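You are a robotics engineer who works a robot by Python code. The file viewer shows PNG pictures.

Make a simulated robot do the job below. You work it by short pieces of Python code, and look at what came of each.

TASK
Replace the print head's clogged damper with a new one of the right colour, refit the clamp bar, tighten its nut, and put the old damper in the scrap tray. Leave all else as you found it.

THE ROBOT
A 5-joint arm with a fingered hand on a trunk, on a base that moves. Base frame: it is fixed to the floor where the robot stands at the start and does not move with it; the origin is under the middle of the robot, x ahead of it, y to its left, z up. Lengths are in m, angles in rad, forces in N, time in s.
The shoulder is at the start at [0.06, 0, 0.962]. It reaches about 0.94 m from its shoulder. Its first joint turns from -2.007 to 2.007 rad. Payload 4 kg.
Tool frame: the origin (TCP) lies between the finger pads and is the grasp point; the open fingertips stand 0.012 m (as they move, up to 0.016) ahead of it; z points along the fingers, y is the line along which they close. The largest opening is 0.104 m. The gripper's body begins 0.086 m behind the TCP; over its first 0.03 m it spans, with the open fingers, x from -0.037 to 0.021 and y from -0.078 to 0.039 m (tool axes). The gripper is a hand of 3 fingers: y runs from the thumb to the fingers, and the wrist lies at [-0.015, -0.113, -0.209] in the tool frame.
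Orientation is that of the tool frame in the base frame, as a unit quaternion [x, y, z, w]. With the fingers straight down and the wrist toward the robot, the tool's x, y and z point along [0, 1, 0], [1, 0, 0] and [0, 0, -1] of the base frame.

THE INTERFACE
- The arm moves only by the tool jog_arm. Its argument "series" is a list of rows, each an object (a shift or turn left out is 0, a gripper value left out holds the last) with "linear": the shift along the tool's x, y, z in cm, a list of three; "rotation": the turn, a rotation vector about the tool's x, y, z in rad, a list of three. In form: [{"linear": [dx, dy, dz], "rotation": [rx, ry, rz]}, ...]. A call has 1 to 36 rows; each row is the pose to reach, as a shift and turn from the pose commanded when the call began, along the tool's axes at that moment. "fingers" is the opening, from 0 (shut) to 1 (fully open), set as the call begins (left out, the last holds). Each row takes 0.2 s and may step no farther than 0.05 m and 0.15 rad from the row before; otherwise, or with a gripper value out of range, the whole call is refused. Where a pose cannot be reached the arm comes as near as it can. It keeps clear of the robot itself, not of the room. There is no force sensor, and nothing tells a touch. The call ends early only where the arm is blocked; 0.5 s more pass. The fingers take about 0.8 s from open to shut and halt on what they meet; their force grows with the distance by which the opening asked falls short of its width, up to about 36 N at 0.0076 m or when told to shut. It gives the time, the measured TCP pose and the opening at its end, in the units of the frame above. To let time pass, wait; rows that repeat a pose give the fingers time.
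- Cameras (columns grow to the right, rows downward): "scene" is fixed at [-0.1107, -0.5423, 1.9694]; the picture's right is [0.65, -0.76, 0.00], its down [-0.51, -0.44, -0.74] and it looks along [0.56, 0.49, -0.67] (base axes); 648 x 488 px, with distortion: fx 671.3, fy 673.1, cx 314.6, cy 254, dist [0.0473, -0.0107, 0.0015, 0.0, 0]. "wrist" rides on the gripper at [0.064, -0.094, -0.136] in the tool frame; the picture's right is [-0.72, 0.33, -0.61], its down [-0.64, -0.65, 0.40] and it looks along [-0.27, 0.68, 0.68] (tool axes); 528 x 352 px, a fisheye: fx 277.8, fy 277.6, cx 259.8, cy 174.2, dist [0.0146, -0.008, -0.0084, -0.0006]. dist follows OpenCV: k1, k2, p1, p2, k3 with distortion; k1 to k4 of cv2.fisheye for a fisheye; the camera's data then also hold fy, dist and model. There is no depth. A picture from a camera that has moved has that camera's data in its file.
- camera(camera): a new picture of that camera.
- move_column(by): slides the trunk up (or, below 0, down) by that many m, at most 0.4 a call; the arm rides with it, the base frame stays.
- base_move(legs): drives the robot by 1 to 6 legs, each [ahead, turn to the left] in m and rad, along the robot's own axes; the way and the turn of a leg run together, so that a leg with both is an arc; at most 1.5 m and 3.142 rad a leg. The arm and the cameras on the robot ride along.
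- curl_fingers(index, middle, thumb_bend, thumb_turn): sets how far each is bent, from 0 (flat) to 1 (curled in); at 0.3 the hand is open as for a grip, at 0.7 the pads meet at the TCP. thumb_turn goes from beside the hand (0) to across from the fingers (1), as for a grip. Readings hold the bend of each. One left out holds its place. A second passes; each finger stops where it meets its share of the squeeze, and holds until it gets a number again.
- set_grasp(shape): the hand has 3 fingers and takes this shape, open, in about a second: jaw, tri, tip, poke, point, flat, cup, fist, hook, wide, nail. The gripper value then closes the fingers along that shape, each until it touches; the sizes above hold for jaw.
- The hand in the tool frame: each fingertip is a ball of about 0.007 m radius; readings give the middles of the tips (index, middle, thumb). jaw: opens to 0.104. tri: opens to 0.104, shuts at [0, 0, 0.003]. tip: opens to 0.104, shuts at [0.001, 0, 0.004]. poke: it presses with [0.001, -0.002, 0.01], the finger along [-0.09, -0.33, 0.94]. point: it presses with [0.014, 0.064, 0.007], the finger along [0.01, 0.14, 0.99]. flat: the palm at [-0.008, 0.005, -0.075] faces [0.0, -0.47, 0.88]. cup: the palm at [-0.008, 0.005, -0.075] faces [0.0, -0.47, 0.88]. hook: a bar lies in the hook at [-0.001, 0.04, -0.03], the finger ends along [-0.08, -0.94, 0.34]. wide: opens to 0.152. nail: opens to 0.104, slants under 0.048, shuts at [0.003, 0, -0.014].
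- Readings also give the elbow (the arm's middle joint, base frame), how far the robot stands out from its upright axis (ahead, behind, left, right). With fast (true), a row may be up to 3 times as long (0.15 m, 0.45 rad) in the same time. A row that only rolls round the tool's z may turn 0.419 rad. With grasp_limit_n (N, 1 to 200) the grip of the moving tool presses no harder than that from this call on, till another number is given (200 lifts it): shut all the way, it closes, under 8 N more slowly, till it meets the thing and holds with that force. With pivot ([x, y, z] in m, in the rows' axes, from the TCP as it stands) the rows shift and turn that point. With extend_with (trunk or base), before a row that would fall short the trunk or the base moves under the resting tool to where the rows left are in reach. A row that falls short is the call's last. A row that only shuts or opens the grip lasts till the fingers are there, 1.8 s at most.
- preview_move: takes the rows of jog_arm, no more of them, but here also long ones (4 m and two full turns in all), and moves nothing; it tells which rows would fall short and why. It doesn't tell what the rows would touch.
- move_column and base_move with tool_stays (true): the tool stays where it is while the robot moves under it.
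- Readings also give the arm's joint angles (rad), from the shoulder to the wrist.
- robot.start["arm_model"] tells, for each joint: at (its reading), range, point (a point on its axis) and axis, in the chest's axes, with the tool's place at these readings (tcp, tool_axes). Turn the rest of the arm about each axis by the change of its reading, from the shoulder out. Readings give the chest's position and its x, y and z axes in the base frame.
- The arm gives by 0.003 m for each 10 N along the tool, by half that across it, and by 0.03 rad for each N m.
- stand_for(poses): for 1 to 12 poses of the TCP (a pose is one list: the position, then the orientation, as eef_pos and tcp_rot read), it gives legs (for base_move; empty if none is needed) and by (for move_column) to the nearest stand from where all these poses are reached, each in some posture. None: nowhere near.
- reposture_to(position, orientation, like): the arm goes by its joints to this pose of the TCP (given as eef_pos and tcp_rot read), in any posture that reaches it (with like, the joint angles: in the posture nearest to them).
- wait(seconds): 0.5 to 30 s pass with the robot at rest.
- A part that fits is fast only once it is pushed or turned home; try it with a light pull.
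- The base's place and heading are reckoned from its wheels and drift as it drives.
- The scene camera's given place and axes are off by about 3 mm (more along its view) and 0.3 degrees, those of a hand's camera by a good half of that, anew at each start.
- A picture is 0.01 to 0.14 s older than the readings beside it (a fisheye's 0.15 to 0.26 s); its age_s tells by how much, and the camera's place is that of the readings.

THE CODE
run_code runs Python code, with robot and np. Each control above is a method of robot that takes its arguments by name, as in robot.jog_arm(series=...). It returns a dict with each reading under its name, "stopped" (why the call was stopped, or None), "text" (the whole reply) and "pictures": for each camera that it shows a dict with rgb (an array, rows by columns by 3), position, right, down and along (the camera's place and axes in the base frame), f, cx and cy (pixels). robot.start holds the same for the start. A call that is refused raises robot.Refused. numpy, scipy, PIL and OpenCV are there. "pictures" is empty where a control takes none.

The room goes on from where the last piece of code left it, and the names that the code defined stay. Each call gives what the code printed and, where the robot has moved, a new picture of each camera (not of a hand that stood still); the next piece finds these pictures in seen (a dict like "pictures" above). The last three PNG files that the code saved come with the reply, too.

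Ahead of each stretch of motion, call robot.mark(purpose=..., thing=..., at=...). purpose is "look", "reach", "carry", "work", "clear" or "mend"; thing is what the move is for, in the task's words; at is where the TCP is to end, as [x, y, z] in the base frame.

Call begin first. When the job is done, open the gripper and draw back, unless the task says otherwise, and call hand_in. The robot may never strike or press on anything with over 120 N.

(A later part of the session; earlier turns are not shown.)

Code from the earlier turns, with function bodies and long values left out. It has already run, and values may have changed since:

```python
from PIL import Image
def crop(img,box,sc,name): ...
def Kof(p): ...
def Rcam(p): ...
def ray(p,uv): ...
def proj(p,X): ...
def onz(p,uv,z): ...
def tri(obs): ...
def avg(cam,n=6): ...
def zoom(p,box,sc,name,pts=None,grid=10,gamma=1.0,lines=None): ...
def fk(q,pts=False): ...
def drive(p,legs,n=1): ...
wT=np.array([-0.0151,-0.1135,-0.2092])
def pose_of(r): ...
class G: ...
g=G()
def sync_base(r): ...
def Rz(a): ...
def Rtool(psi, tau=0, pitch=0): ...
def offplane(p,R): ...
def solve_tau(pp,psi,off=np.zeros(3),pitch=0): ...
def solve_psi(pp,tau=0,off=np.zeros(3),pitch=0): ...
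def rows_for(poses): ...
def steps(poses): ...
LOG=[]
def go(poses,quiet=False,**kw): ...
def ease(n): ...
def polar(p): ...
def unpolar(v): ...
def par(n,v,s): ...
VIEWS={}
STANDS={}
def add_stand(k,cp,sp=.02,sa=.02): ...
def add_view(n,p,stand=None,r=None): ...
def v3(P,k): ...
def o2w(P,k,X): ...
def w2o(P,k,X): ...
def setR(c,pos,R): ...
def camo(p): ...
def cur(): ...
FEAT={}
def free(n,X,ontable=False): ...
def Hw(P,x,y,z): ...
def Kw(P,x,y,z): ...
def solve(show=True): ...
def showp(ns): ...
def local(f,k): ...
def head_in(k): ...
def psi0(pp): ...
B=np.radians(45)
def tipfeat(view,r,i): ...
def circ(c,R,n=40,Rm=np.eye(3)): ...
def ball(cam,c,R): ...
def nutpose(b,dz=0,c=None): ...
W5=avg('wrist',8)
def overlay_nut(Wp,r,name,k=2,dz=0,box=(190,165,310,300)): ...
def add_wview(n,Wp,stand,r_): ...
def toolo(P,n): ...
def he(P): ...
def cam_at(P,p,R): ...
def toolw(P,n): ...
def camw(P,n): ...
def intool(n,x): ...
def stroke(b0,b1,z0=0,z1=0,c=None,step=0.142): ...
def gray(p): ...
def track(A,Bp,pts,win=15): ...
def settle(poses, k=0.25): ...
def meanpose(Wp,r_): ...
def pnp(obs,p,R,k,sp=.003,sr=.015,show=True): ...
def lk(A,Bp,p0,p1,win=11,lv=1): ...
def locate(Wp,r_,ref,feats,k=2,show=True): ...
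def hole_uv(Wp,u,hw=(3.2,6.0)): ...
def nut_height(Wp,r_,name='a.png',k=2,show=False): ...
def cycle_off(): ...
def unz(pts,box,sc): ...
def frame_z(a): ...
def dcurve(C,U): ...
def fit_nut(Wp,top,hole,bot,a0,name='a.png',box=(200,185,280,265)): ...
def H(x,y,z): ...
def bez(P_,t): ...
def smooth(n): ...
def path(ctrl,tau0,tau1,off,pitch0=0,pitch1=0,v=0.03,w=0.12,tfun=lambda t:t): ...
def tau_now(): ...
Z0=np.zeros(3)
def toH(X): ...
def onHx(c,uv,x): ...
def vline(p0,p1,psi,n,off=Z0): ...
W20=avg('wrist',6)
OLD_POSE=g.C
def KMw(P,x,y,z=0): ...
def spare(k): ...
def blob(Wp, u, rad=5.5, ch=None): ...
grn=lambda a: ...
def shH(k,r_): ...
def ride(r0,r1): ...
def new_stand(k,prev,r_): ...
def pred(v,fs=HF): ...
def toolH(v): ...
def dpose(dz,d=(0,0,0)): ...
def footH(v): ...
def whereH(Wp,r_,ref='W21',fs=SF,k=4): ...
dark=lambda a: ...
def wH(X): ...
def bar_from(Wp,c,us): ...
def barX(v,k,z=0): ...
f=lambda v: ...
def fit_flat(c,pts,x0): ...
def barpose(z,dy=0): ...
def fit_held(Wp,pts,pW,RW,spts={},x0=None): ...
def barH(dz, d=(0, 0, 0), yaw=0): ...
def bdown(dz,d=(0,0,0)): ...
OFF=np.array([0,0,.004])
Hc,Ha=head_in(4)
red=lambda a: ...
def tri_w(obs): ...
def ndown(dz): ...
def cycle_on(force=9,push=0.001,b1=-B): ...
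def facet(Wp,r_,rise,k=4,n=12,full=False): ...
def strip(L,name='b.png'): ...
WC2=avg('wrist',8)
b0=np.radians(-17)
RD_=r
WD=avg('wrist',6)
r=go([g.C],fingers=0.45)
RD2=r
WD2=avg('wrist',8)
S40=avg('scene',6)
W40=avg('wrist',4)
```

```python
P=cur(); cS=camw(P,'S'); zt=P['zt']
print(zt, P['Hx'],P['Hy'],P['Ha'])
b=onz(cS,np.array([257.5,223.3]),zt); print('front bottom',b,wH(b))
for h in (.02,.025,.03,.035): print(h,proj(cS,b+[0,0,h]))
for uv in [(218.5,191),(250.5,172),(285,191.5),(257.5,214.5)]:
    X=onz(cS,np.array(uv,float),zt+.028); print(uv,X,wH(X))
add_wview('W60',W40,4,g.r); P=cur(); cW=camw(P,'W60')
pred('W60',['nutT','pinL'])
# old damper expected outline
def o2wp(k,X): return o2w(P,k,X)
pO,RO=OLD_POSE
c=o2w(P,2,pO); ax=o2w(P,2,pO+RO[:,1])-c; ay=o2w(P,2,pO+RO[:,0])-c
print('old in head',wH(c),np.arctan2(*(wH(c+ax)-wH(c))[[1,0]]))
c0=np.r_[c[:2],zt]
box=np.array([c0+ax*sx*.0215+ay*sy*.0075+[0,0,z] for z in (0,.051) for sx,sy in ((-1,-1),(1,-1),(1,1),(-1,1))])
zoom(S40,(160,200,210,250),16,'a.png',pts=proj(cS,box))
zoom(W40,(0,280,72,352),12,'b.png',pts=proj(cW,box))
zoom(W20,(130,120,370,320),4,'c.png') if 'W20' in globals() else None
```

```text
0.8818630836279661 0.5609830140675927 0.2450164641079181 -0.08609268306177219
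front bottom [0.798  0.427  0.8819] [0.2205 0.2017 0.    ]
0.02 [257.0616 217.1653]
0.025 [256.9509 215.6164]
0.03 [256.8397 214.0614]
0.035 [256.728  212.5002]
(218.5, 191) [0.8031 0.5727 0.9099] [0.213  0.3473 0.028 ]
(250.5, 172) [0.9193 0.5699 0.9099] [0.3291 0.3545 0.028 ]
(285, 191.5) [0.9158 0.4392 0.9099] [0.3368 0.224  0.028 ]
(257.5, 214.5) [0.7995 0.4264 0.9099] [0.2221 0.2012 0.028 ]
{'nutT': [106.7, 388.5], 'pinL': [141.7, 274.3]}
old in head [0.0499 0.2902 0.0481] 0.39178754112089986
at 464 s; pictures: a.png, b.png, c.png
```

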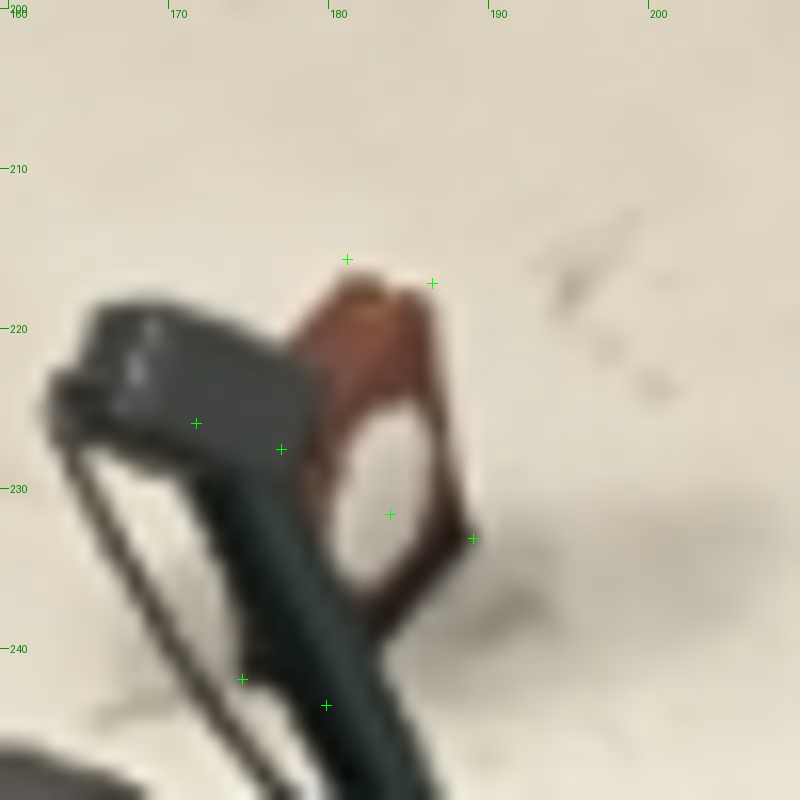

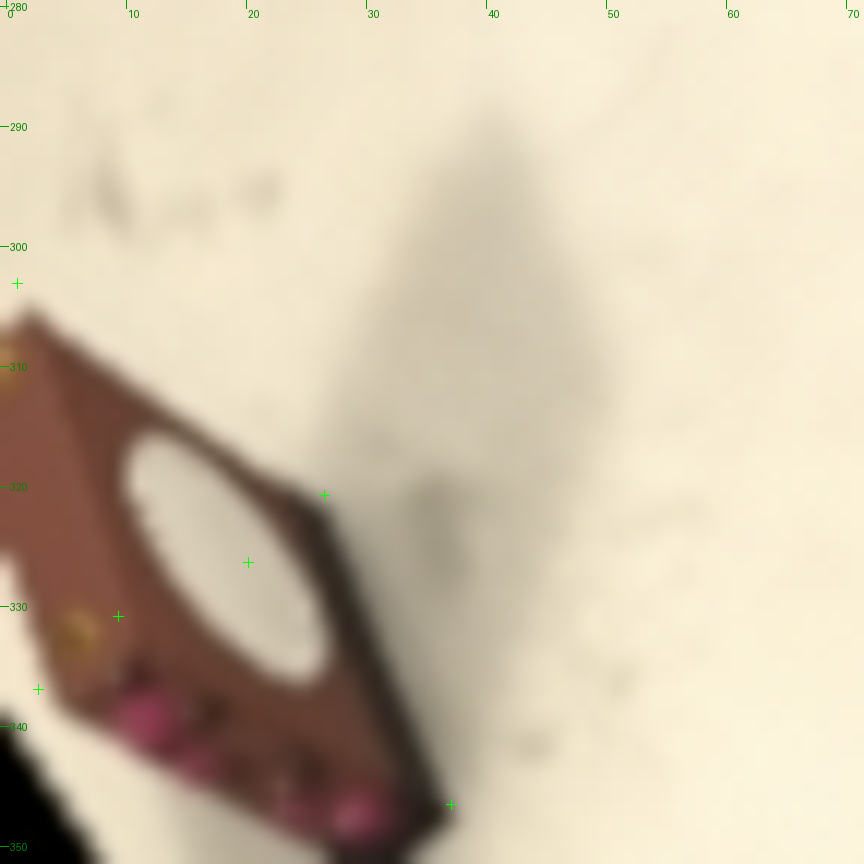

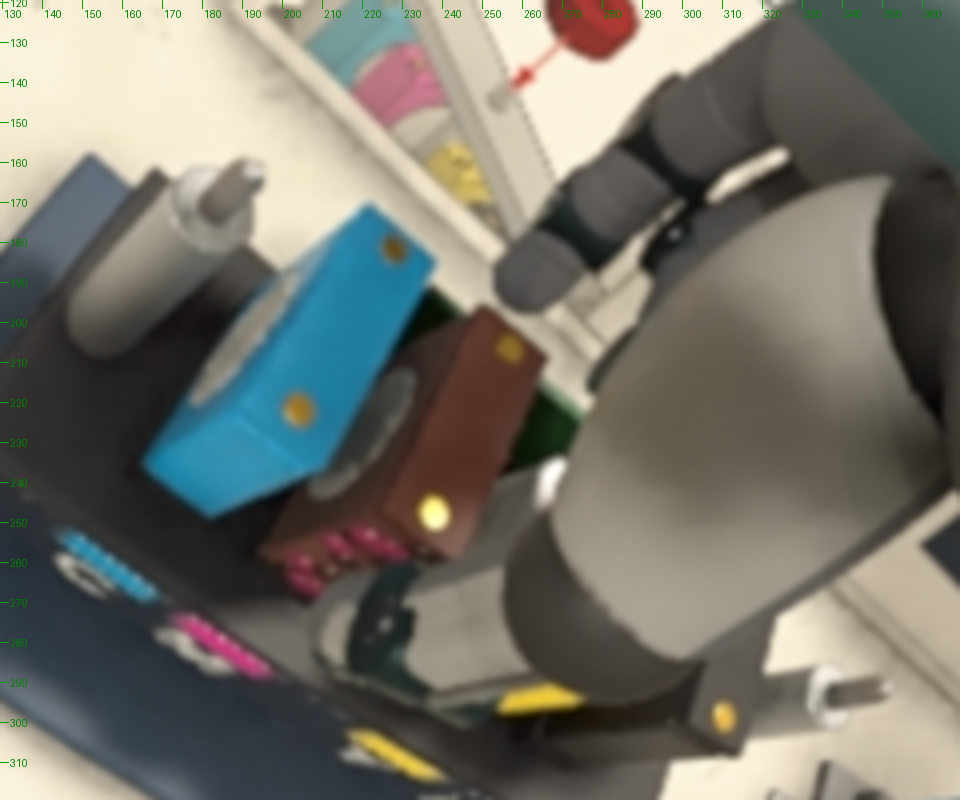

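```python
am=robot.start['arm_model']
print(am)
pO_=H(0.05,0.29,0.048)
print('old',solve_psi(pO_,0,Z0)[2]-Ha, solve_tau(pO_,0.3918+Ha,Z0)[2])
for pit in (0,.2,.3,.4,.5,.6):
    for xy in ((.255,.255),(.265,.27)):
        p,R,s=solve_psi(H(*xy,.054),0,Z0,pit)
        w=p+R@wT-g.sh
        print(pit,xy,'wrist dist',np.linalg.norm(w).round(3),'horiz',np.hypot(*w[:2]).round(3),'dz',w[2].round(3),'psi_h',round(s-Ha,3))
```

```text
{'at': [0.59795, 0.5051, 0.0, 0.67003, 0.0, 1.32052, 0.00175], 'range': [[-1.95477, 1.95477], [-0.31416, 2.70526], [0.0, 0.0], [0.03491, 2.56563], [0.0, 0.0], [-2.00713, 2.00713], [-3.00197, 3.00197]], 'point': [[0.06, 0.0, -0.0999], [0.06, 0.0, 0.0001], [0.1007, -0.0277, 0.0892], [0.2227, -0.1108, 0.279], [0.2974, -0.1617, 0.3572], [0.4813, -0.2869, 0.4501], [0.5161, -0.3107, 0.3942]], 'axis': [[0.0, 0.0, -1.0], [0.5629, 0.8265, 0.0], [0.0, 0.0, 0.0], [0.5629, 0.8265, 0.0], [0.0, 0.0, 0.0], [0.5629, 0.8265, 0.0], [0.4975, -0.3388, -0.7986]], 'slides': [False, False, False, False, False, False, False], 'tcp': [0.5837, -0.3383, 0.2409], 'tool_axes': [[0.5641, 0.8257, 0.0011], [0.8257, -0.5641, 0.0001], [0.0007, 0.0008, -1.0]]}
old 0.41094234597239 0.013577790112287262
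0 (0.255, 0.255) wrist dist 0.791 horiz 0.769 dz 0.183 psi_h 0.282
0 (0.265, 0.27) wrist dist 0.805 horiz 0.783 dz 0.183 psi_h 0.295
0.2 (0.255, 0.255) wrist dist 0.747 horiz 0.73 dz 0.157 psi_h 0.282
0.2 (0.265, 0.27) wrist dist 0.76 horiz 0.744 dz 0.157 psi_h 0.295
0.3 (0.255, 0.255) wrist dist 0.726 horiz 0.713 dz 0.14 psi_h 0.282
0.3 (0.265, 0.27) wrist dist 0.74 horiz 0.727 dz 0.14 psi_h 0.295
0.4 (0.255, 0.255) wrist dist 0.708 horiz 0.697 dz 0.123 psi_h 0.282
0.4 (0.265, 0.27) wrist dist 0.721 horiz 0.711 dz 0.123 psi_h 0.295
0.5 (0.255, 0.255) wrist dist 0.691 horiz 0.683 dz 0.103 psi_h 0.282
0.5 (0.265, 0.27) wrist dist 0.705 horiz 0.697 dz 0.103 psi_h 0.295
0.6 (0.255, 0.255) wrist dist 0.676 horiz 0.671 dz 0.083 psi_h 0.282
0.6 (0.265, 0.27) wrist dist 0.69 horiz 0.685 dz 0.083 psi_h 0.295
at 464 s; pictures: none, as the robot has not moved
```

```python
P=cur()
for k,v in STANDS.items(): print(k,v, wH(o2w(P,k,np.array(v))))
print(robot.start['text'][:1500])
hs=[(l[1]['robot x, y, heading']) for l in LOG]
last=None
for h in hs:
    if last is None or np.abs(np.array(h)-last).max()>.02: print(h); last=np.array(h)
cS=camw(P,'S')
for n,uv,z in [('leg foot FL',(138,453),0),('leg foot R',(153,445),0),('wood leg foot',(117,430),0),('tab corner',(48,243),zt),('wood edge',(0,205),zt),('wood corner',(42,243),zt)]:
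    print(n,wH(onz(cS,np.array(uv,float),z)))
for z in (.25,.3,.35,.4): print('base corner',z,wH(onz(cS,np.array([26,376.]),z)),wH(onz(cS,np.array([56,413.]),z)))
print('base floor',wH(onz(cS,np.array([92,486.]),0.05)))
zoom(S40,(0,150,260,488),3.5,'a.png',grid=20,gamma=.7)
zoom(robot.start['pictures']['scene'],(0,150,330,488),3,'b.png',grid=20,gamma=.7)
```

```text
0 [0 0 0] [-0.5375 -0.291  -0.8819]
1 [-0.025   0.2828  0.    ] [-0.5913 -0.0105 -0.8819]
2 [-0.0287  0.2428  0.    ] [-0.5909 -0.0509 -0.8819]
3 [-0.0601 -0.068   0.    ] [-0.5908 -0.3658 -0.8819]
4 [-0.0333  0.2299  0.    ] [-0.589  -0.0649 -0.8819]
time_s: 0.0
eef_pos: [0.5838, -0.3392, 1.2038]
tcp_rot: [0.884, 0.467, 0.0, 0.0]
opening: 0.1034
shape: jaw
bend: [0.3, 0.3, 0.3, 0.97]
fingertips: [[0.0059, 0.0588, 0.0027], [-0.012, 0.0599, 0.0043], [0.0002, -0.0583, 0.002]]
joint angles: [0.599, 0.504, 0.0, 0.67, 0.0, 1.321, 0.002]
elbow: [0.225, -0.1092, 1.2448]
trunk travel left (down, up): [-0.475, 0.515]
robot x, y, heading: [0.0013, 0.004, -0.006]
stands out: [0.647, 0.286, 0.326, 0.398]
chest position: [0.0006, -0.0006, 0.9615]
chest axes: [[1.0, 0.0, 0.0], [0.0, 1.0, 0.0], [0.0, 0.0, 1.0]]
[-0.0225, 0.2817, 1.467]
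[-0.0214, 0.2452, 1.469]
[-0.0579, -0.0688, 1.479]
[-0.0332, 0.231, 1.488]
leg foot FL [-0.1657  0.425  -0.8819]
leg foot R [-0.1141  0.4154 -0.8819]
wood leg foot [-0.1676  0.5487 -0.8819]
tab corner [-0.1956  0.5008  0.    ]
wood edge [-0.2102  0.7249  0.    ]
wood corner [-0.2059  0.5109  0.    ]
base corner 0.25 [-0.3191  0.7437 -0.6319] [-0.3203  0.5514 -0.6319]
base corner 0.3 [-0.3273  0.6975 -0.5819] [-0.3285  0.5108 -0.5819]
base corner 0.35 [-0.3355  0.6513 -0.5319] [-0.3367  0.4702 -0.5319]
base corner 0.4 [-0.3438  0.6051 -0.4819] [-0.3449  0.4295 -0.4819]
base floor [-0.3388  0.3953 -0.8319]
at 464 s; pictures: a.png, b.png
```

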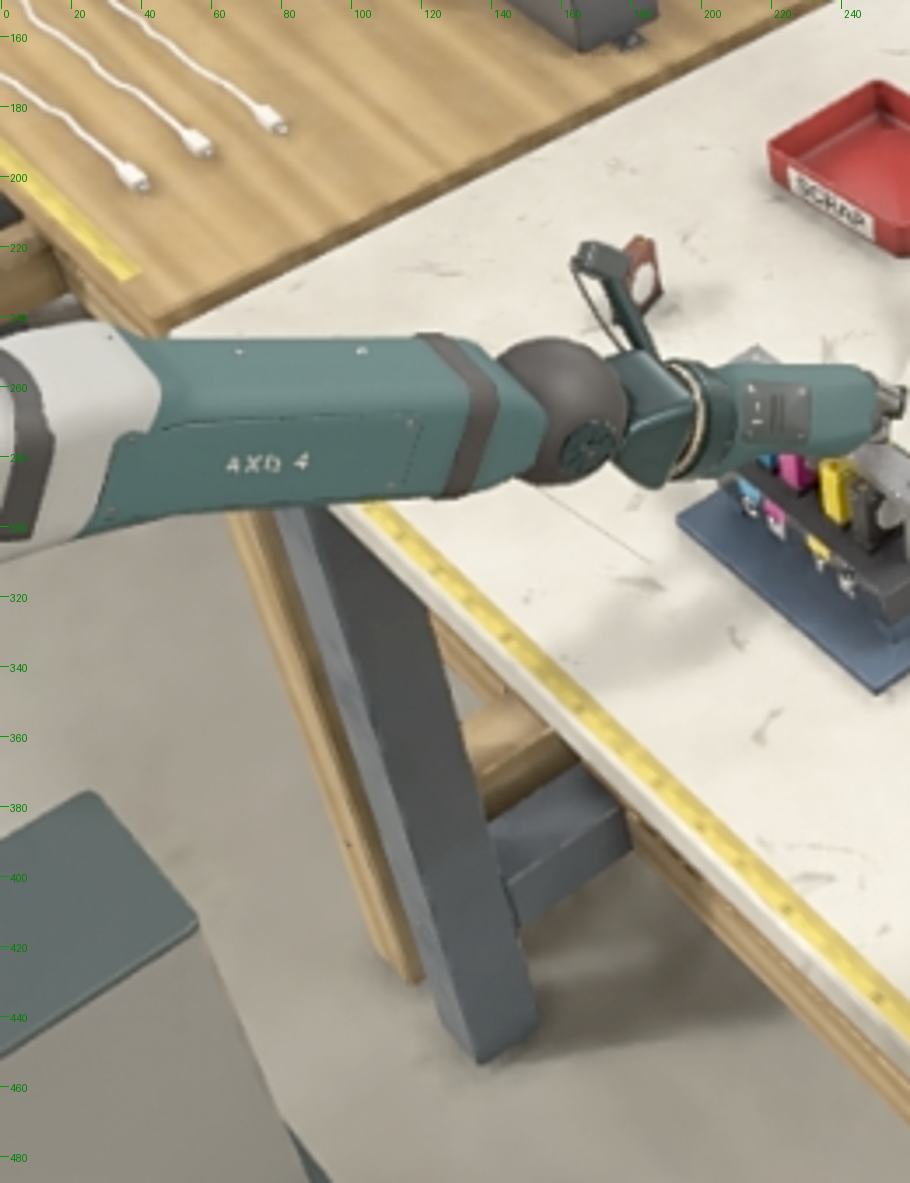

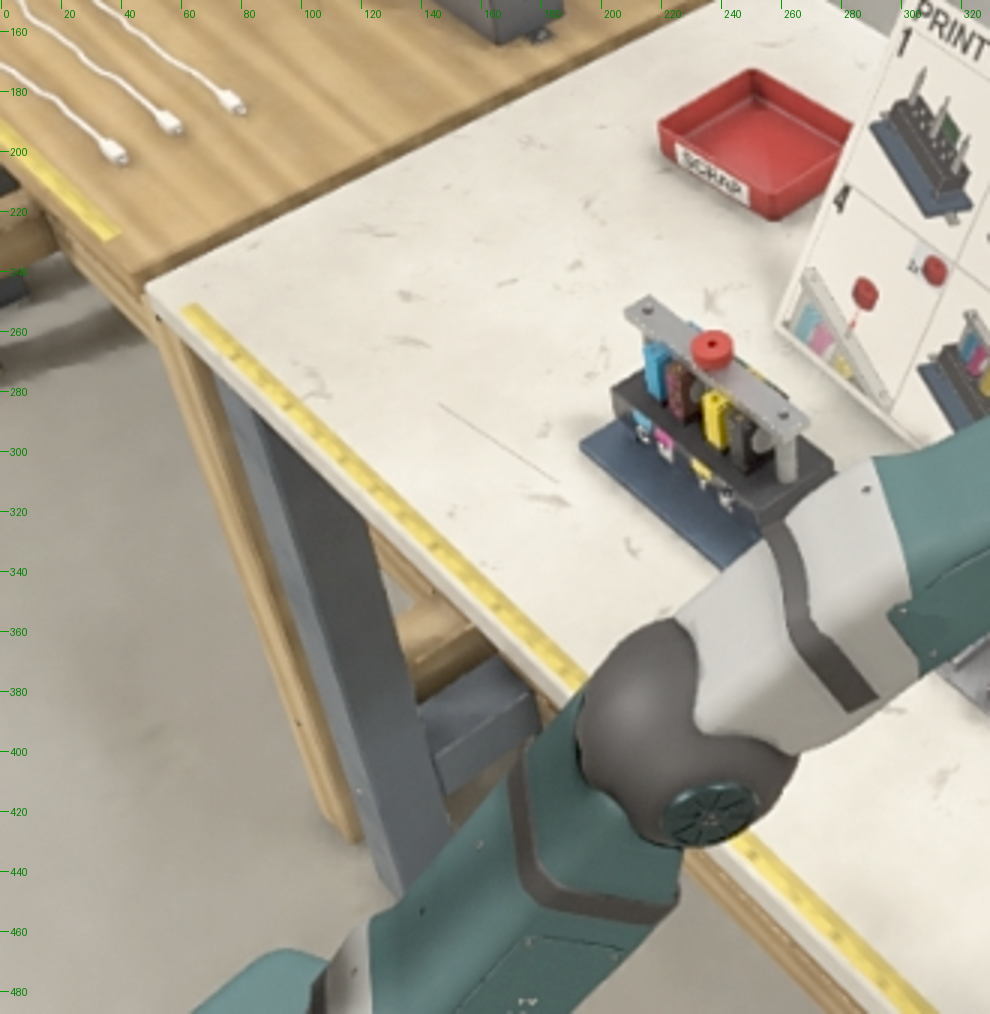

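```python
sh0=g.sh.copy(); u=np.array([np.cos(g.head),np.sin(g.head),0])
def bend(d): 
    a,b=.3414,.3566
    c=(d*d-a*a-b*b)/(2*a*b); return np.arccos(c) if c<1 else np.nan
for drv in (.2,.25,.3,.35):
  for up in (.08,.1,.12):
    g.sh=sh0+u*drv+[0,0,up]
    p,R,t=solve_tau(H(.05,.29,.044),0.3918+Ha,OFF,.08)
    out=[]
    for pit in (.15,.2,.25,.3):
        p2,R2,s=solve_psi(H(.258,.27,.05),t,OFF,pit); d=np.linalg.norm(p2+R2@wT-g.sh); out.append((pit,round(d,3),round(bend(d),2)))
    print(drv,up,'tau',round(t,2),'psi_h',round(s-Ha,2),out)
g.sh=sh0
```

```text
0.2 0.08 tau -0.21 psi_h 0.29 [(0.15, np.float64(0.708), nan), (0.2, np.float64(0.698), np.float64(0.04)), (0.25, np.float64(0.688), np.float64(0.34)), (0.3, np.float64(0.679), np.float64(0.47))]
0.2 0.1 tau -0.21 psi_h 0.29 [(0.15, np.float64(0.706), nan), (0.2, np.float64(0.696), np.float64(0.15)), (0.25, np.float64(0.687), np.float64(0.36)), (0.3, np.float64(0.678), np.float64(0.49))]
0.2 0.12 tau -0.21 psi_h 0.29 [(0.15, np.float64(0.704), nan), (0.2, np.float64(0.695), np.float64(0.2)), (0.25, np.float64(0.685), np.float64(0.38)), (0.3, np.float64(0.677), np.float64(0.5))]
0.25 0.08 tau -0.28 psi_h 0.29 [(0.15, np.float64(0.701), nan), (0.2, np.float64(0.692), np.float64(0.27)), (0.25, np.float64(0.682), np.float64(0.42)), (0.3, np.float64(0.673), np.float64(0.53))]
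0.25 0.1 tau -0.28 psi_h 0.29 [(0.15, np.float64(0.699), nan), (0.2, np.float64(0.69), np.float64(0.3)), (0.25, np.float64(0.681), np.float64(0.44)), (0.3, np.float64(0.672), np.float64(0.55))]
0.25 0.12 tau -0.28 psi_h 0.29 [(0.15, np.float64(0.698), nan), (0.2, np.float64(0.689), np.float64(0.33)), (0.25, np.float64(0.68), np.float64(0.46)), (0.3, np.float64(0.671), np.float64(0.55))]
0.3 0.08 tau -0.35 psi_h 0.3 [(0.15, np.float64(0.697), np.float64(0.13)), (0.2, np.float64(0.687), np.float64(0.35)), (0.25, np.float64(0.678), np.float64(0.47)), (0.3, np.float64(0.67), np.float64(0.57))]
0.3 0.1 tau -0.35 psi_h 0.3 [(0.15, np.float64(0.695), np.float64(0.2)), (0.2, np.float64(0.686), np.float64(0.38)), (0.25, np.float64(0.677), np.float64(0.49)), (0.3, np.float64(0.669), np.float64(0.58))]
0.3 0.12 tau -0.35 psi_h 0.3 [(0.15, np.float64(0.693), np.float64(0.23)), (0.2, np.float64(0.684), np.float64(0.39)), (0.25, np.float64(0.676), np.float64(0.5)), (0.3, np.float64(0.668), np.float64(0.59))]
0.35 0.08 tau -0.43 psi_h 0.31 [(0.15, np.float64(0.693), np.float64(0.24)), (0.2, np.float64(0.685), np.float64(0.39)), (0.25, np.float64(0.676), np.float64(0.5)), (0.3, np.float64(0.668), np.float64(0.59))]
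0.35 0.1 tau -0.43 psi_h 0.31 [(0.15, np.float64(0.691), np.float64(0.28)), (0.2, np.float64(0.683), np.float64(0.42)), (0.25, np.float64(0.675), np.float64(0.52)), (0.3, np.float64(0.667), np.float64(0.6))]
0.35 0.12 tau -0.43 psi_h 0.31 [(0.15, np.float64(0.69), np.float64(0.3)), (0.2, np.float64(0.682), np.float64(0.43)), (0.25, np.float64(0.674), np.float64(0.53)), (0.3, np.float64(0.666), np.float64(0.6))]
at 464 s; pictures: none, as the robot has not moved
```

```python
robot.mark(purpose='clear',thing='nut',at=(g.C[0]+[0,0,.10]).tolist())
r0=g.r
r=robot.move_column(by=0.10); print(r['text'])
dz=r['chest position'][2]-r0['chest position'][2]
g.C=(g.C[0]+[0,0,.10],g.C[1]); g.r=r; sync_base(r)
print(dz, 1000*(pose_of(r)[0]-g.C[0]))
```

```text
time_s: 466.0
eef_pos: [0.5562, 0.2433, 1.1131]
tcp_rot: [0.874, 0.311, 0.351, -0.126]
opening: 0.0468
shape: tip
bend: [0.51, 0.93, 0.52, 1.0]
fingertips: [[-0.0008, 0.0309, 0.0036], [-0.0088, -0.0042, -0.0478], [0.0005, -0.0307, 0.0026]]
joint angles: [1.63, 0.094, 0.0, 1.984, 0.0, 0.106, 1.012]
elbow: [0.0394, 0.2816, 1.3916]
trunk travel left (down, up): [-0.575, 0.415]
robot x, y, heading: [-0.0332, 0.231, 1.488]
stands out: [0.286, 0.286, 0.326, 0.622]
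chest position: [-0.0341, 0.2303, 1.0602]
chest axes: [[0.0851, 0.9964, 0.0], [-0.9964, 0.0851, -0.0001], [-0.0001, 0.0, 1.0]]
0.09820000000000007 [-1.2019 -0.1886  0.3287]
at 466 s; pictures: scene, wrist
```

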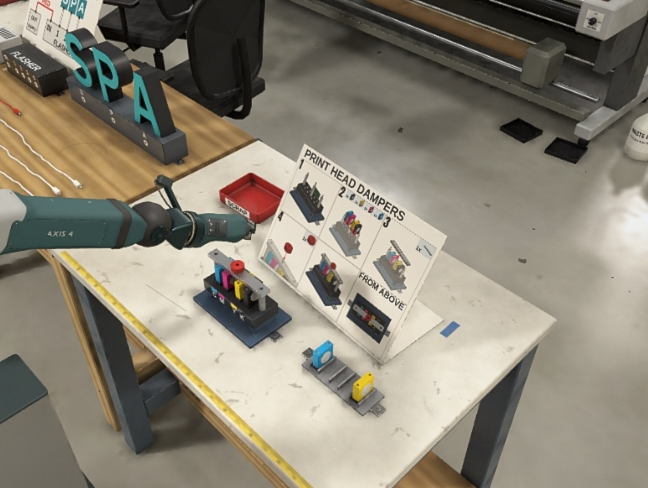

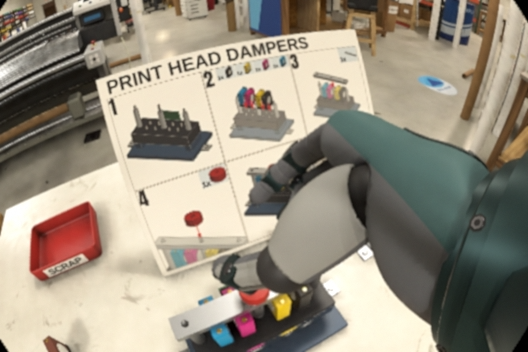

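```python
S41=avg('scene',6)
u=np.array([np.cos(g.head),np.sin(g.head),0])
robot.mark(purpose='reach',thing='old damper',at=(g.C[0]+u*.28).tolist())
r0=g.r
r=robot.base_move(legs=[[0.28,0.0]]); print(r['text'])
ride(r0,r); g.r=r; new_stand(5,4,r)
print(1000*(pose_of(r)[0]-g.C[0]), toH(g.sh), toH(g.C[0]))
W61=avg('wrist',4); S42=avg('scene',6)
S0=robot.start['pictures']['scene']
a=np.hstack([S0['rgb'][235:345,185:300],S42['rgb'][235:345,185:300]])
Image.fromarray(a).resize((a.shape[1]*6,a.shape[0]*6),Image.BICUBIC).save('a.png')
add_wview('W61',W61,5,r); P=cur(); cW=camw(P,'W61')
zoom(W61,(0,0,528,352),2.5,'b.png',pts=proj(cW,box),grid=50)
```

```text
time_s: 468.0
eef_pos: [0.5794, 0.5221, 1.1118]
tcp_rot: [0.873, 0.314, 0.351, -0.127]
opening: 0.0468
shape: tip
bend: [0.51, 0.93, 0.52, 1.0]
fingertips: [[-0.0008, 0.0309, 0.0036], [-0.0088, -0.0042, -0.0478], [0.0005, -0.0307, 0.0026]]
joint angles: [1.632, 0.094, 0.0, 1.984, 0.0, 0.108, 1.012]
elbow: [0.0615, 0.5588, 1.3947]
trunk travel left (down, up): [-0.573, 0.417]
robot x, y, heading: [-0.011, 0.4998, 1.493]
stands out: [0.286, 0.286, 0.326, 0.622]
chest position: [-0.0102, 0.5039, 1.0593]
chest axes: [[0.0748, 0.9972, 0.0005], [-0.9972, 0.0748, 0.0], [0.0, -0.0005, 1.0]]
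[-1.7341 -1.0986 -0.9713] [-0.5895  0.2701  0.1774] [-0.0013  0.2788  0.2309]
at 468 s; pictures: scene, wrist, a.png, b.png
```

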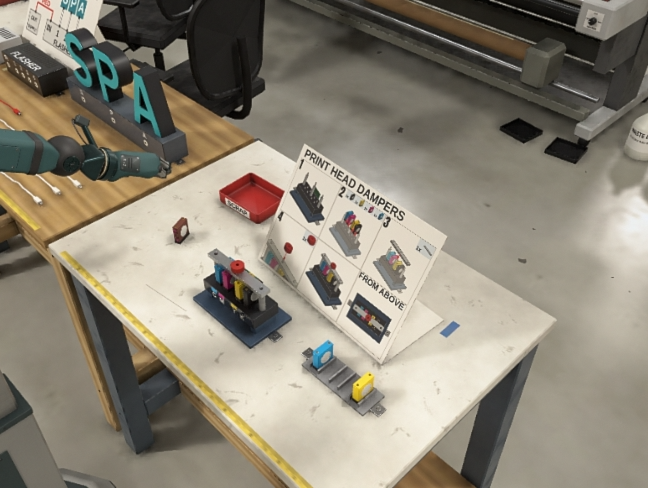

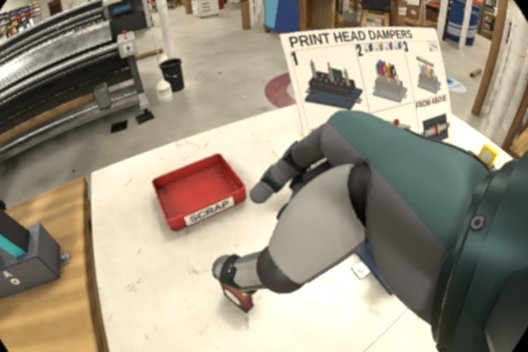

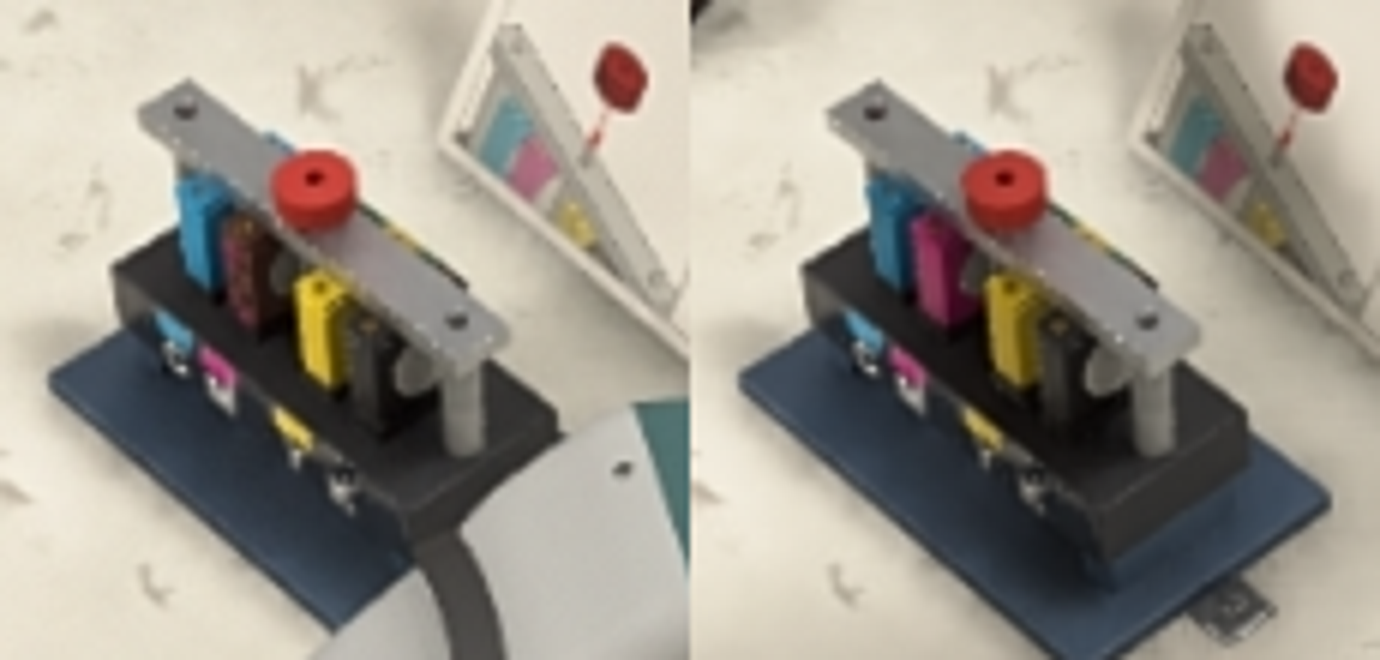

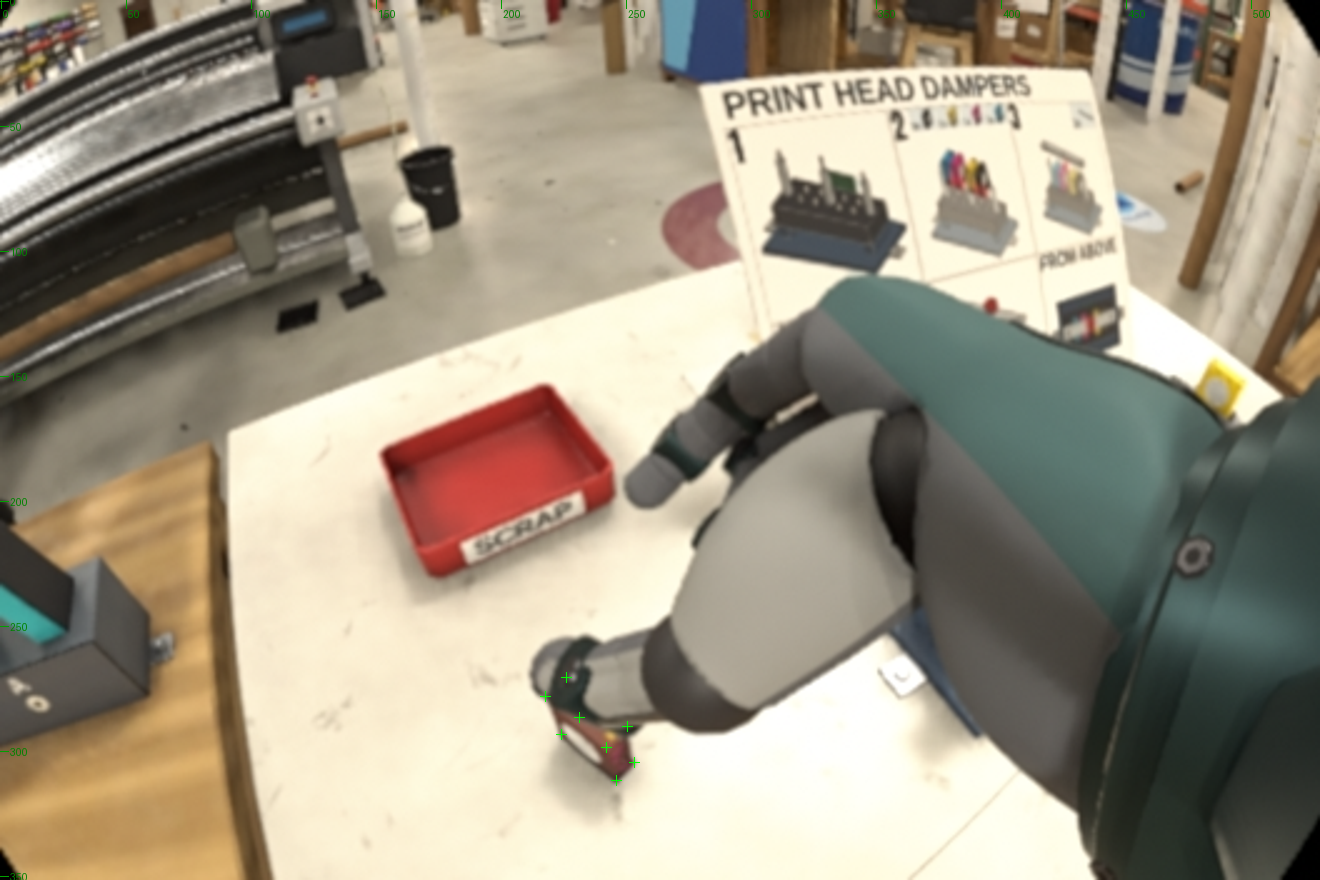

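```python
PIT=.08; PSO=0.3918+Ha
GP=H(.05,.29,.042)
_,_,tG=solve_tau(GP,PSO,OFF,PIT); print(tG)
p0=g.C[0]+g.C[1]@OFF
top=GP+[0,0,.036]
Q=path([p0,p0+(top-p0)*[.6,.6,.25],top+[0,0,.05],top],tau_now()[0],tG,OFF,0,PIT,v=.025,w=.125)
print(len(Q),steps(Q))
print(robot.preview_move(series=rows_for(Q))['text'][:300])
robot.mark(purpose='reach',thing='old damper',at=solve_tau(GP,PSO,OFF,PIT)[0].tolist())
r=go(Q,fingers=.6)
W62=avg('wrist',4); add_wview('W62',W62,5,r); P=cur(); cW=camw(P,'W62')
zoom(W62,(130,150,330,330),5,'a.png',pts=proj(cW,box),grid=10)
```

```text
-0.31291398743699617
15 (np.float64(0.014014341292521734), 0.124349231387036)
every row is in reach
fingertips at the last pose, as now bent (base frame): [[0.662, 0.539, 0.963], [0.622, 0.534, 1.013], [0.603, 0.52, 0.959]]
t 471.4 pos [0.6311 0.5297 0.9654] err mm [-1.4028 -1.4336  1.7433] rot err [ 0.0041  0.0041 -0.0053] open 0.0617 q [1.546, 0.49, 0.0, 1.721, 0.0, 0.15, -0.447] tips [[0.0001, 0.0391, 0.0038], [-0.0088, -0.0042, -0.0478], [0.0002, -0.0396, 0.0032]]
at 471 s; pictures: scene, wrist, a.png
```

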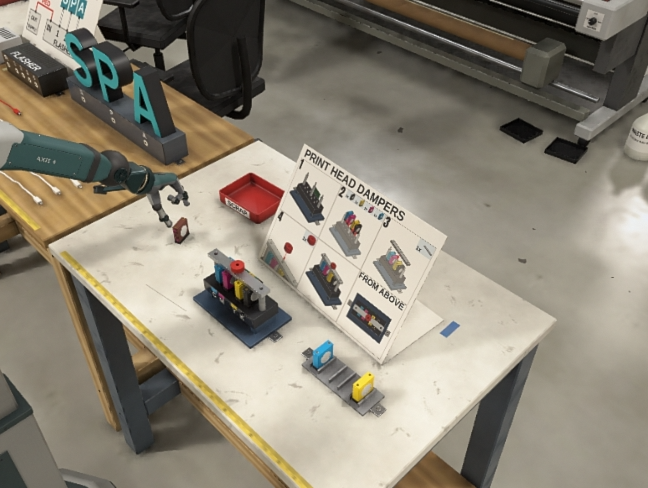

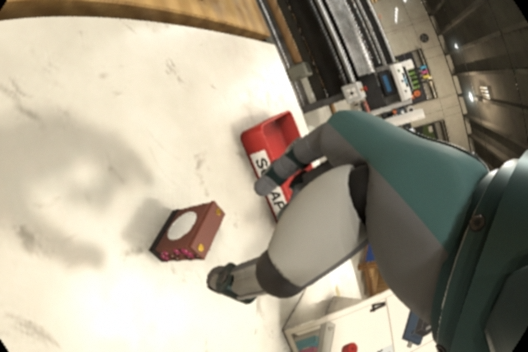

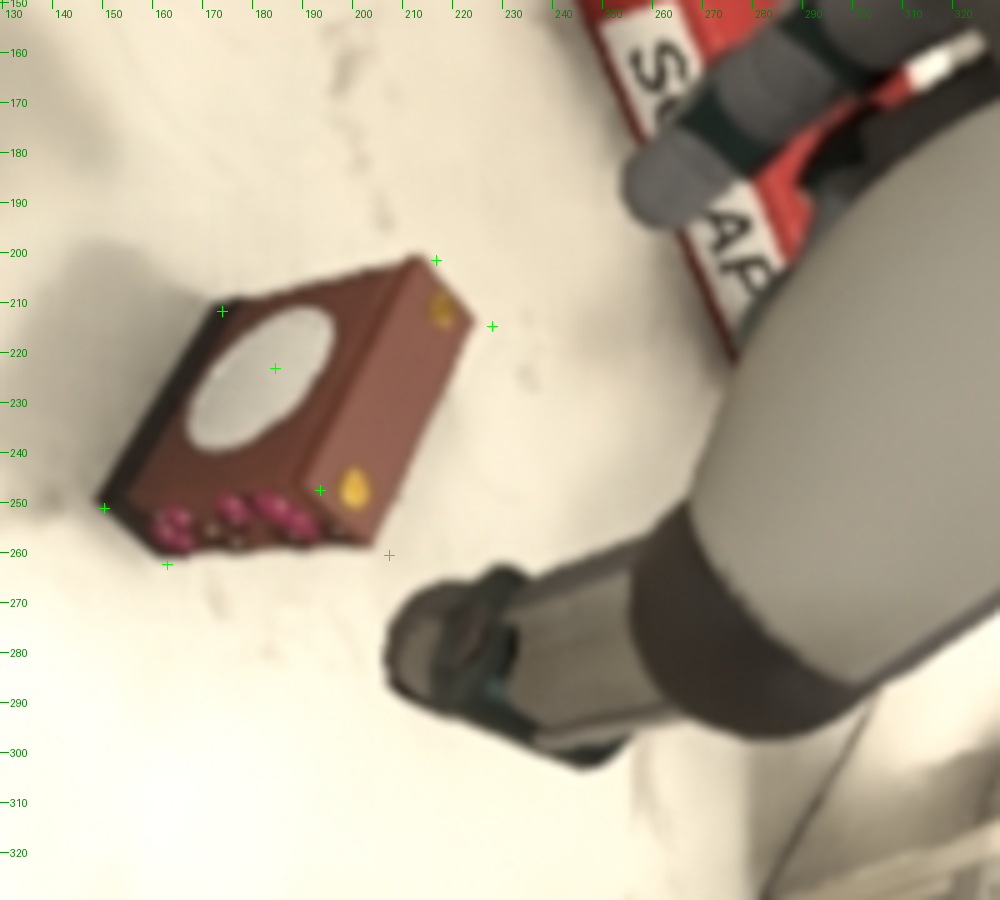

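```python
from scipy.optimize import least_squares
pb=proj(cW,box); print(pb.round(1))
obs={}
for uv in [(148.5,249.5),(161,261),(172.5,209.5),(190,245.5),(203.8,259),(212.5,200),(224.5,213.5)]:
    obs[int(np.argmin(np.linalg.norm(pb-uv,axis=1)))]=uv
def mk(x):
    cc=c0+[x[0],x[1],x[4]]; a=Rz(x[2])@ax; b_=Rz(x[2])@ay
    return np.array([cc+a*sx*.0215+b_*sy*.0075+[0,0,z] for z in (0,x[3]) for sx,sy in ((-1,-1),(1,-1),(1,1),(-1,1))])
def res(x):
    q=proj(cW,mk(x)); return np.r_[np.concatenate([q[k]-v for k,v in obs.items()]),x[4]/.002]
s=least_squares(res,[0,0,0,.051,0],x_scale=[.001,.001,.01,.001,.001]); print(s.x,res(s.x).round(1))
tp,tR=toolw(P,'W62')
B_=mk(s.x); topc=B_[4:].mean(0)
tips=np.array(r['fingertips'])[[0,2]]; mid=tp+tR@tips.mean(0)
d=topc-mid; print('top centre minus pinch mid: along, across, z', d@ax, d@ay, d[2])
y=tR[:,1]; a_=Rz(s.x[2])@ax; print('yaw err',np.arctan2(a_[1],a_[0])-np.arctan2(y[1],y[0]))
print('tips px',proj(cW,tp+tips@tR.T))
```

```text
[[163.  262.5]
 [184.6 223.2]
 [174.  211.8]
 [150.3 251.2]
 [207.3 260.6]
 [228.  214.8]
 [216.9 201.6]
 [193.7 247.6]]
[-0.0006  0.0021  0.005   0.049   0.    ] [ 0.   0.1  0.3 -0.2 -0.2  0.5 -0.3  0.3 -0.3 -0.2  0.7 -0.1 -0.1 -0.4  0. ]
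top centre minus pinch mid: along, across, z 0.0021391411375131755 0.0025773668489766006 -0.030854909519055118
yaw err 0.010015394256751686
tips px [[262.8437 186.2344]
 [219.3404 279.1954]]
at 471 s; pictures: none, as the robot has not moved
```

```python
pc=g.C[0]+g.C[1]@OFF
GP=pc+ax*.0021+ay*.0026+[0,0,-.0386]
PS2=PSO+.008
Q=[]
for t in smooth(7):
    pp=pc+(GP-pc)*[min(1,t*1.8),min(1,t*1.8),t]
    Q.append(solve_tau(pp,PSO+.008*t,OFF,PIT)[:2])
print(steps(Q))
r=go(Q)
W63=avg('wrist',2)
r=go([g.C],fingers=0,grasp_limit_n=18)
W64=avg('wrist',3)
a=np.hstack([W63['rgb'][150:320,150:320],W64['rgb'][150:320,150:320]])
Image.fromarray(a).resize((a.shape[1]*4,a.shape[0]*4),Image.BICUBIC).save('a.png')
```

```text
(np.float64(0.00831135819232841), 0.0019083328951697185)
t 472.9 pos [0.6326 0.5336 0.9271] err mm [-1.1113 -0.6498  2.0467] rot err [ 0.0035  0.0029 -0.0042] open 0.0617 q [1.541, 0.557, 0.0, 1.742, 0.0, 0.061, -0.449] tips [[0.0001, 0.0391, 0.0038], [-0.0088, -0.0042, -0.0478], [0.0002, -0.0396, 0.0032]]
t 474.6 pos [0.6325 0.5336 0.9273] err mm [-1.2113 -0.6498  2.2467] rot err [ 0.0035  0.0029 -0.0042] open 0.0377 q [1.541, 0.557, 0.0, 1.742, 0.0, 0.061, -0.449] tips [[0.0002, 0.0243, 0.004], [-0.0083, -0.0037, -0.052], [-0.0004, -0.0286, 0.0025]]
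at 475 s; pictures: scene, wrist, a.png
```

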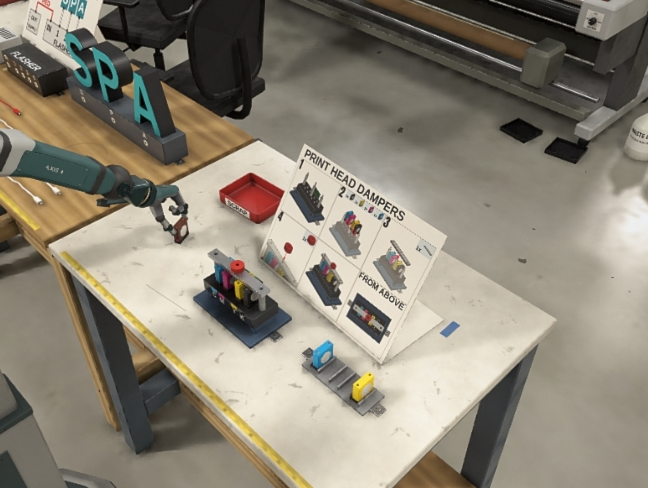

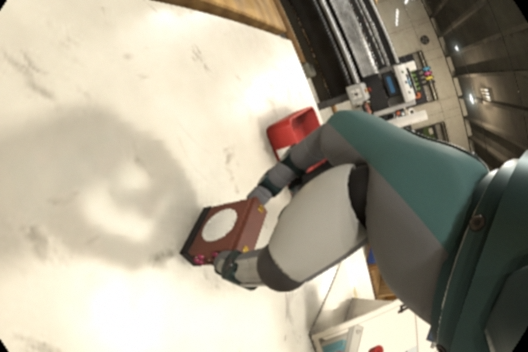

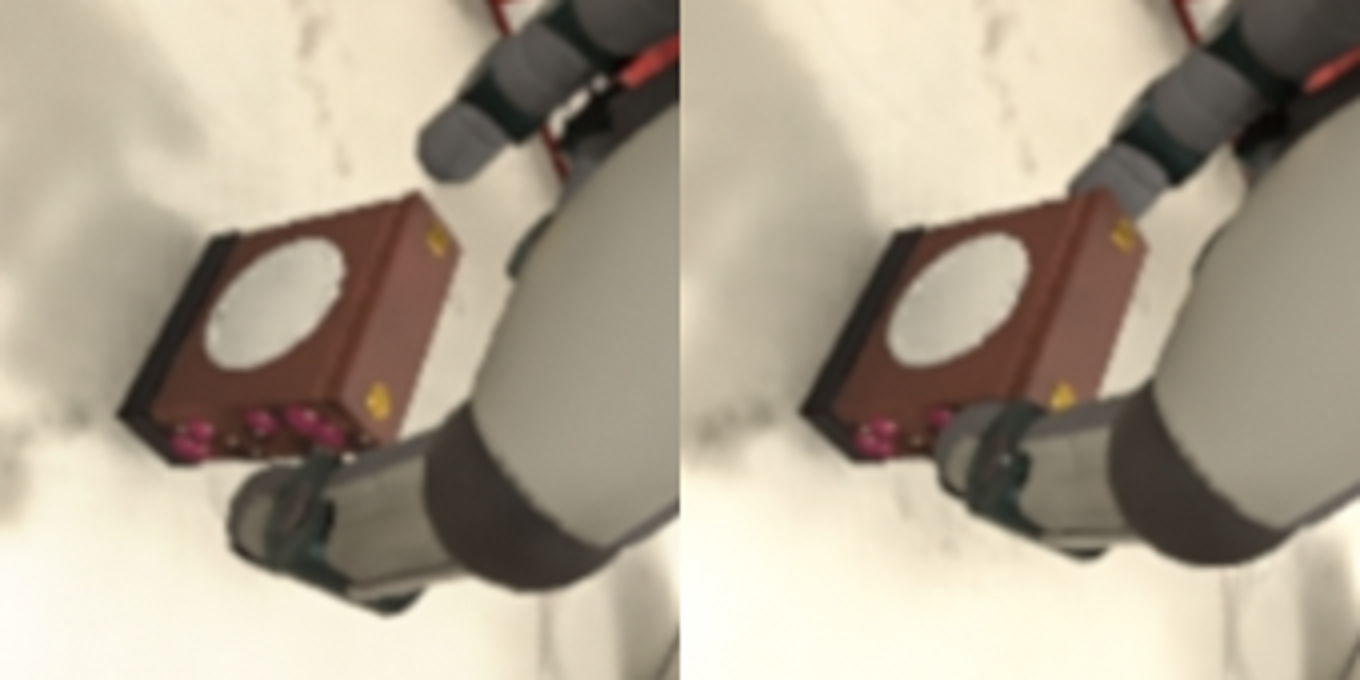

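```python
pG,RG=g.C; tG2=tau_now()[0]
# damper corners in the tool frame
tp,tR=toolw(cur(),'W62')
DB=(np.array([GP+Rz(PS2)@[sx*.0215,sy*.0075,0]*1+[0,0,-.0394] for sx in (-1,1) for sy in (-1,1)])-pG)@RG
PT=.25
TP=H(.260,.275,.0453); above=TP+[0,0,.013]
Q=path([GP,GP+[0,0,.075],above+[-.025,0,.095],above+[0,0,.045],above],tG2,tG2,OFF,PIT,PT,v=.02,w=.1)
print(len(Q),steps(Q))
for p,R in Q:
    c=np.array([toH(p+R@b) for b in DB]); print(toH(p).round(3),'x',c[:,0].min().round(3),c[:,0].max().round(3),'z',c[:,2].min().round(4),'wrist',np.linalg.norm(p+R@wT-g.sh).round(3))
print(robot.preview_move(series=rows_for(Q))['text'][:300])
```

```text
17 (np.float64(0.01890027115547604), 0.017924569274402145)
[0.051 0.294 0.052] x 0.029 0.075 z 0.0083 wrist 0.506
[0.057 0.293 0.066] x 0.036 0.081 z 0.023 wrist 0.512
[0.069 0.292 0.081] x 0.048 0.093 z 0.0374 wrist 0.524
[0.084 0.291 0.093] x 0.063 0.108 z 0.0489 wrist 0.539
[0.1   0.289 0.102] x 0.08 0.125 z 0.0581 wrist 0.555
[0.117 0.287 0.11 ] x 0.097 0.143 z 0.0653 wrist 0.571
[0.135 0.285 0.115] x 0.116 0.161 z 0.0708 wrist 0.588
[0.154 0.284 0.119] x 0.134 0.18 z 0.0746 wrist 0.605
[0.172 0.282 0.121] x 0.153 0.199 z 0.0767 wrist 0.622
[0.191 0.28  0.122] x 0.173 0.218 z 0.0767 wrist 0.639
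[0.21  0.279 0.119] x 0.192 0.237 z 0.0742 wrist 0.654
[0.228 0.277 0.114] x 0.21 0.256 z 0.0682 wrist 0.668
[0.243 0.276 0.103] x 0.227 0.272 z 0.0577 wrist 0.679
[0.254 0.276 0.088] x 0.238 0.283 z 0.0421 wrist 0.685
[0.258 0.276 0.073] x 0.243 0.288 z 0.0273 wrist 0.684
[0.259 0.276 0.065] x 0.244 0.289 z 0.0187 wrist 0.683
[0.259 0.276 0.062] x 0.244 0.289 z 0.0158 wrist 0.682
every row is in reach
fingertips at the last pose, as now bent (base frame): [[0.863, 0.502, 0.947], [0.821, 0.502, 0.994], [0.813, 0.49, 0.935]]
at 475 s; pictures: scene, wrist
```

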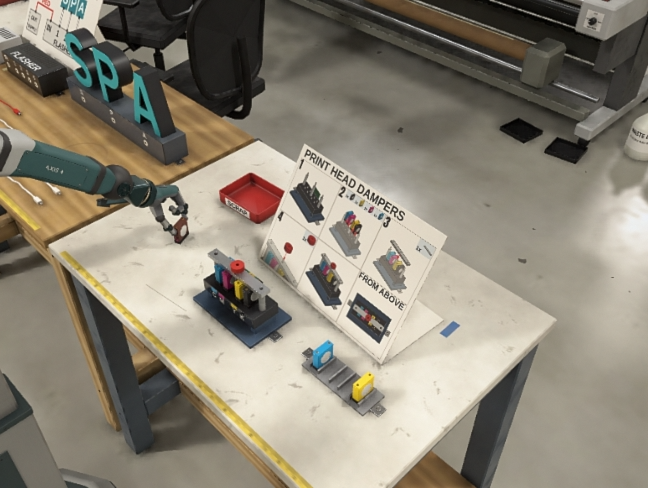

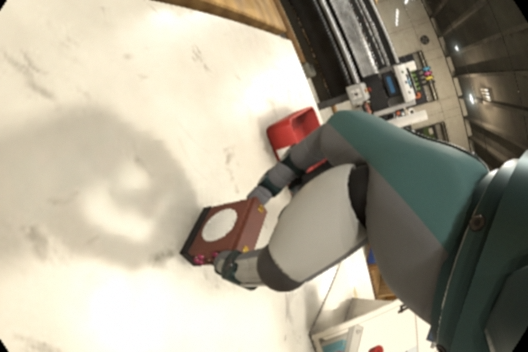

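```python
Q=path([GP,GP+[0,0,.06],above+[-.025,0,.075],above+[0,0,.04],above],tG2,tG2,OFF,PIT,PT,v=.02,w=.1)
zs=[(np.array([toH(p+R@b) for b in DB])) for p,R in Q]
print(min(c[:,2].min() for c in zs if c[:,0].max()>.205 and c[:,0].min()<.23))
robot.mark(purpose='carry',thing='old damper',at=solve_psi(TP,tG2,OFF,PT)[0].tolist())
r=go(Q)
W65=avg('wrist',4); S43=avg('scene',4)
zoom(W65,(80,60,380,352),3.5,'a.png',grid=20)
zoom(S43,(190,140,310,240),8,'b.png',grid=10)
```

```text
0.054302998217748866
t 478.3 pos [0.8382 0.4963 0.9455] err mm [-1.7714 -2.219   1.6528] rot err [ 0.0024 -0.0052 -0.0043] open 0.0369 q [1.576, 1.148, 0.0, 0.672, 0.0, 0.374, -0.379] tips [[-0.0009, 0.025, 0.0035], [-0.0086, -0.0014, -0.0585], [-0.0016, -0.0283, 0.0026]]
at 478 s; pictures: scene, wrist, a.png, b.png
```

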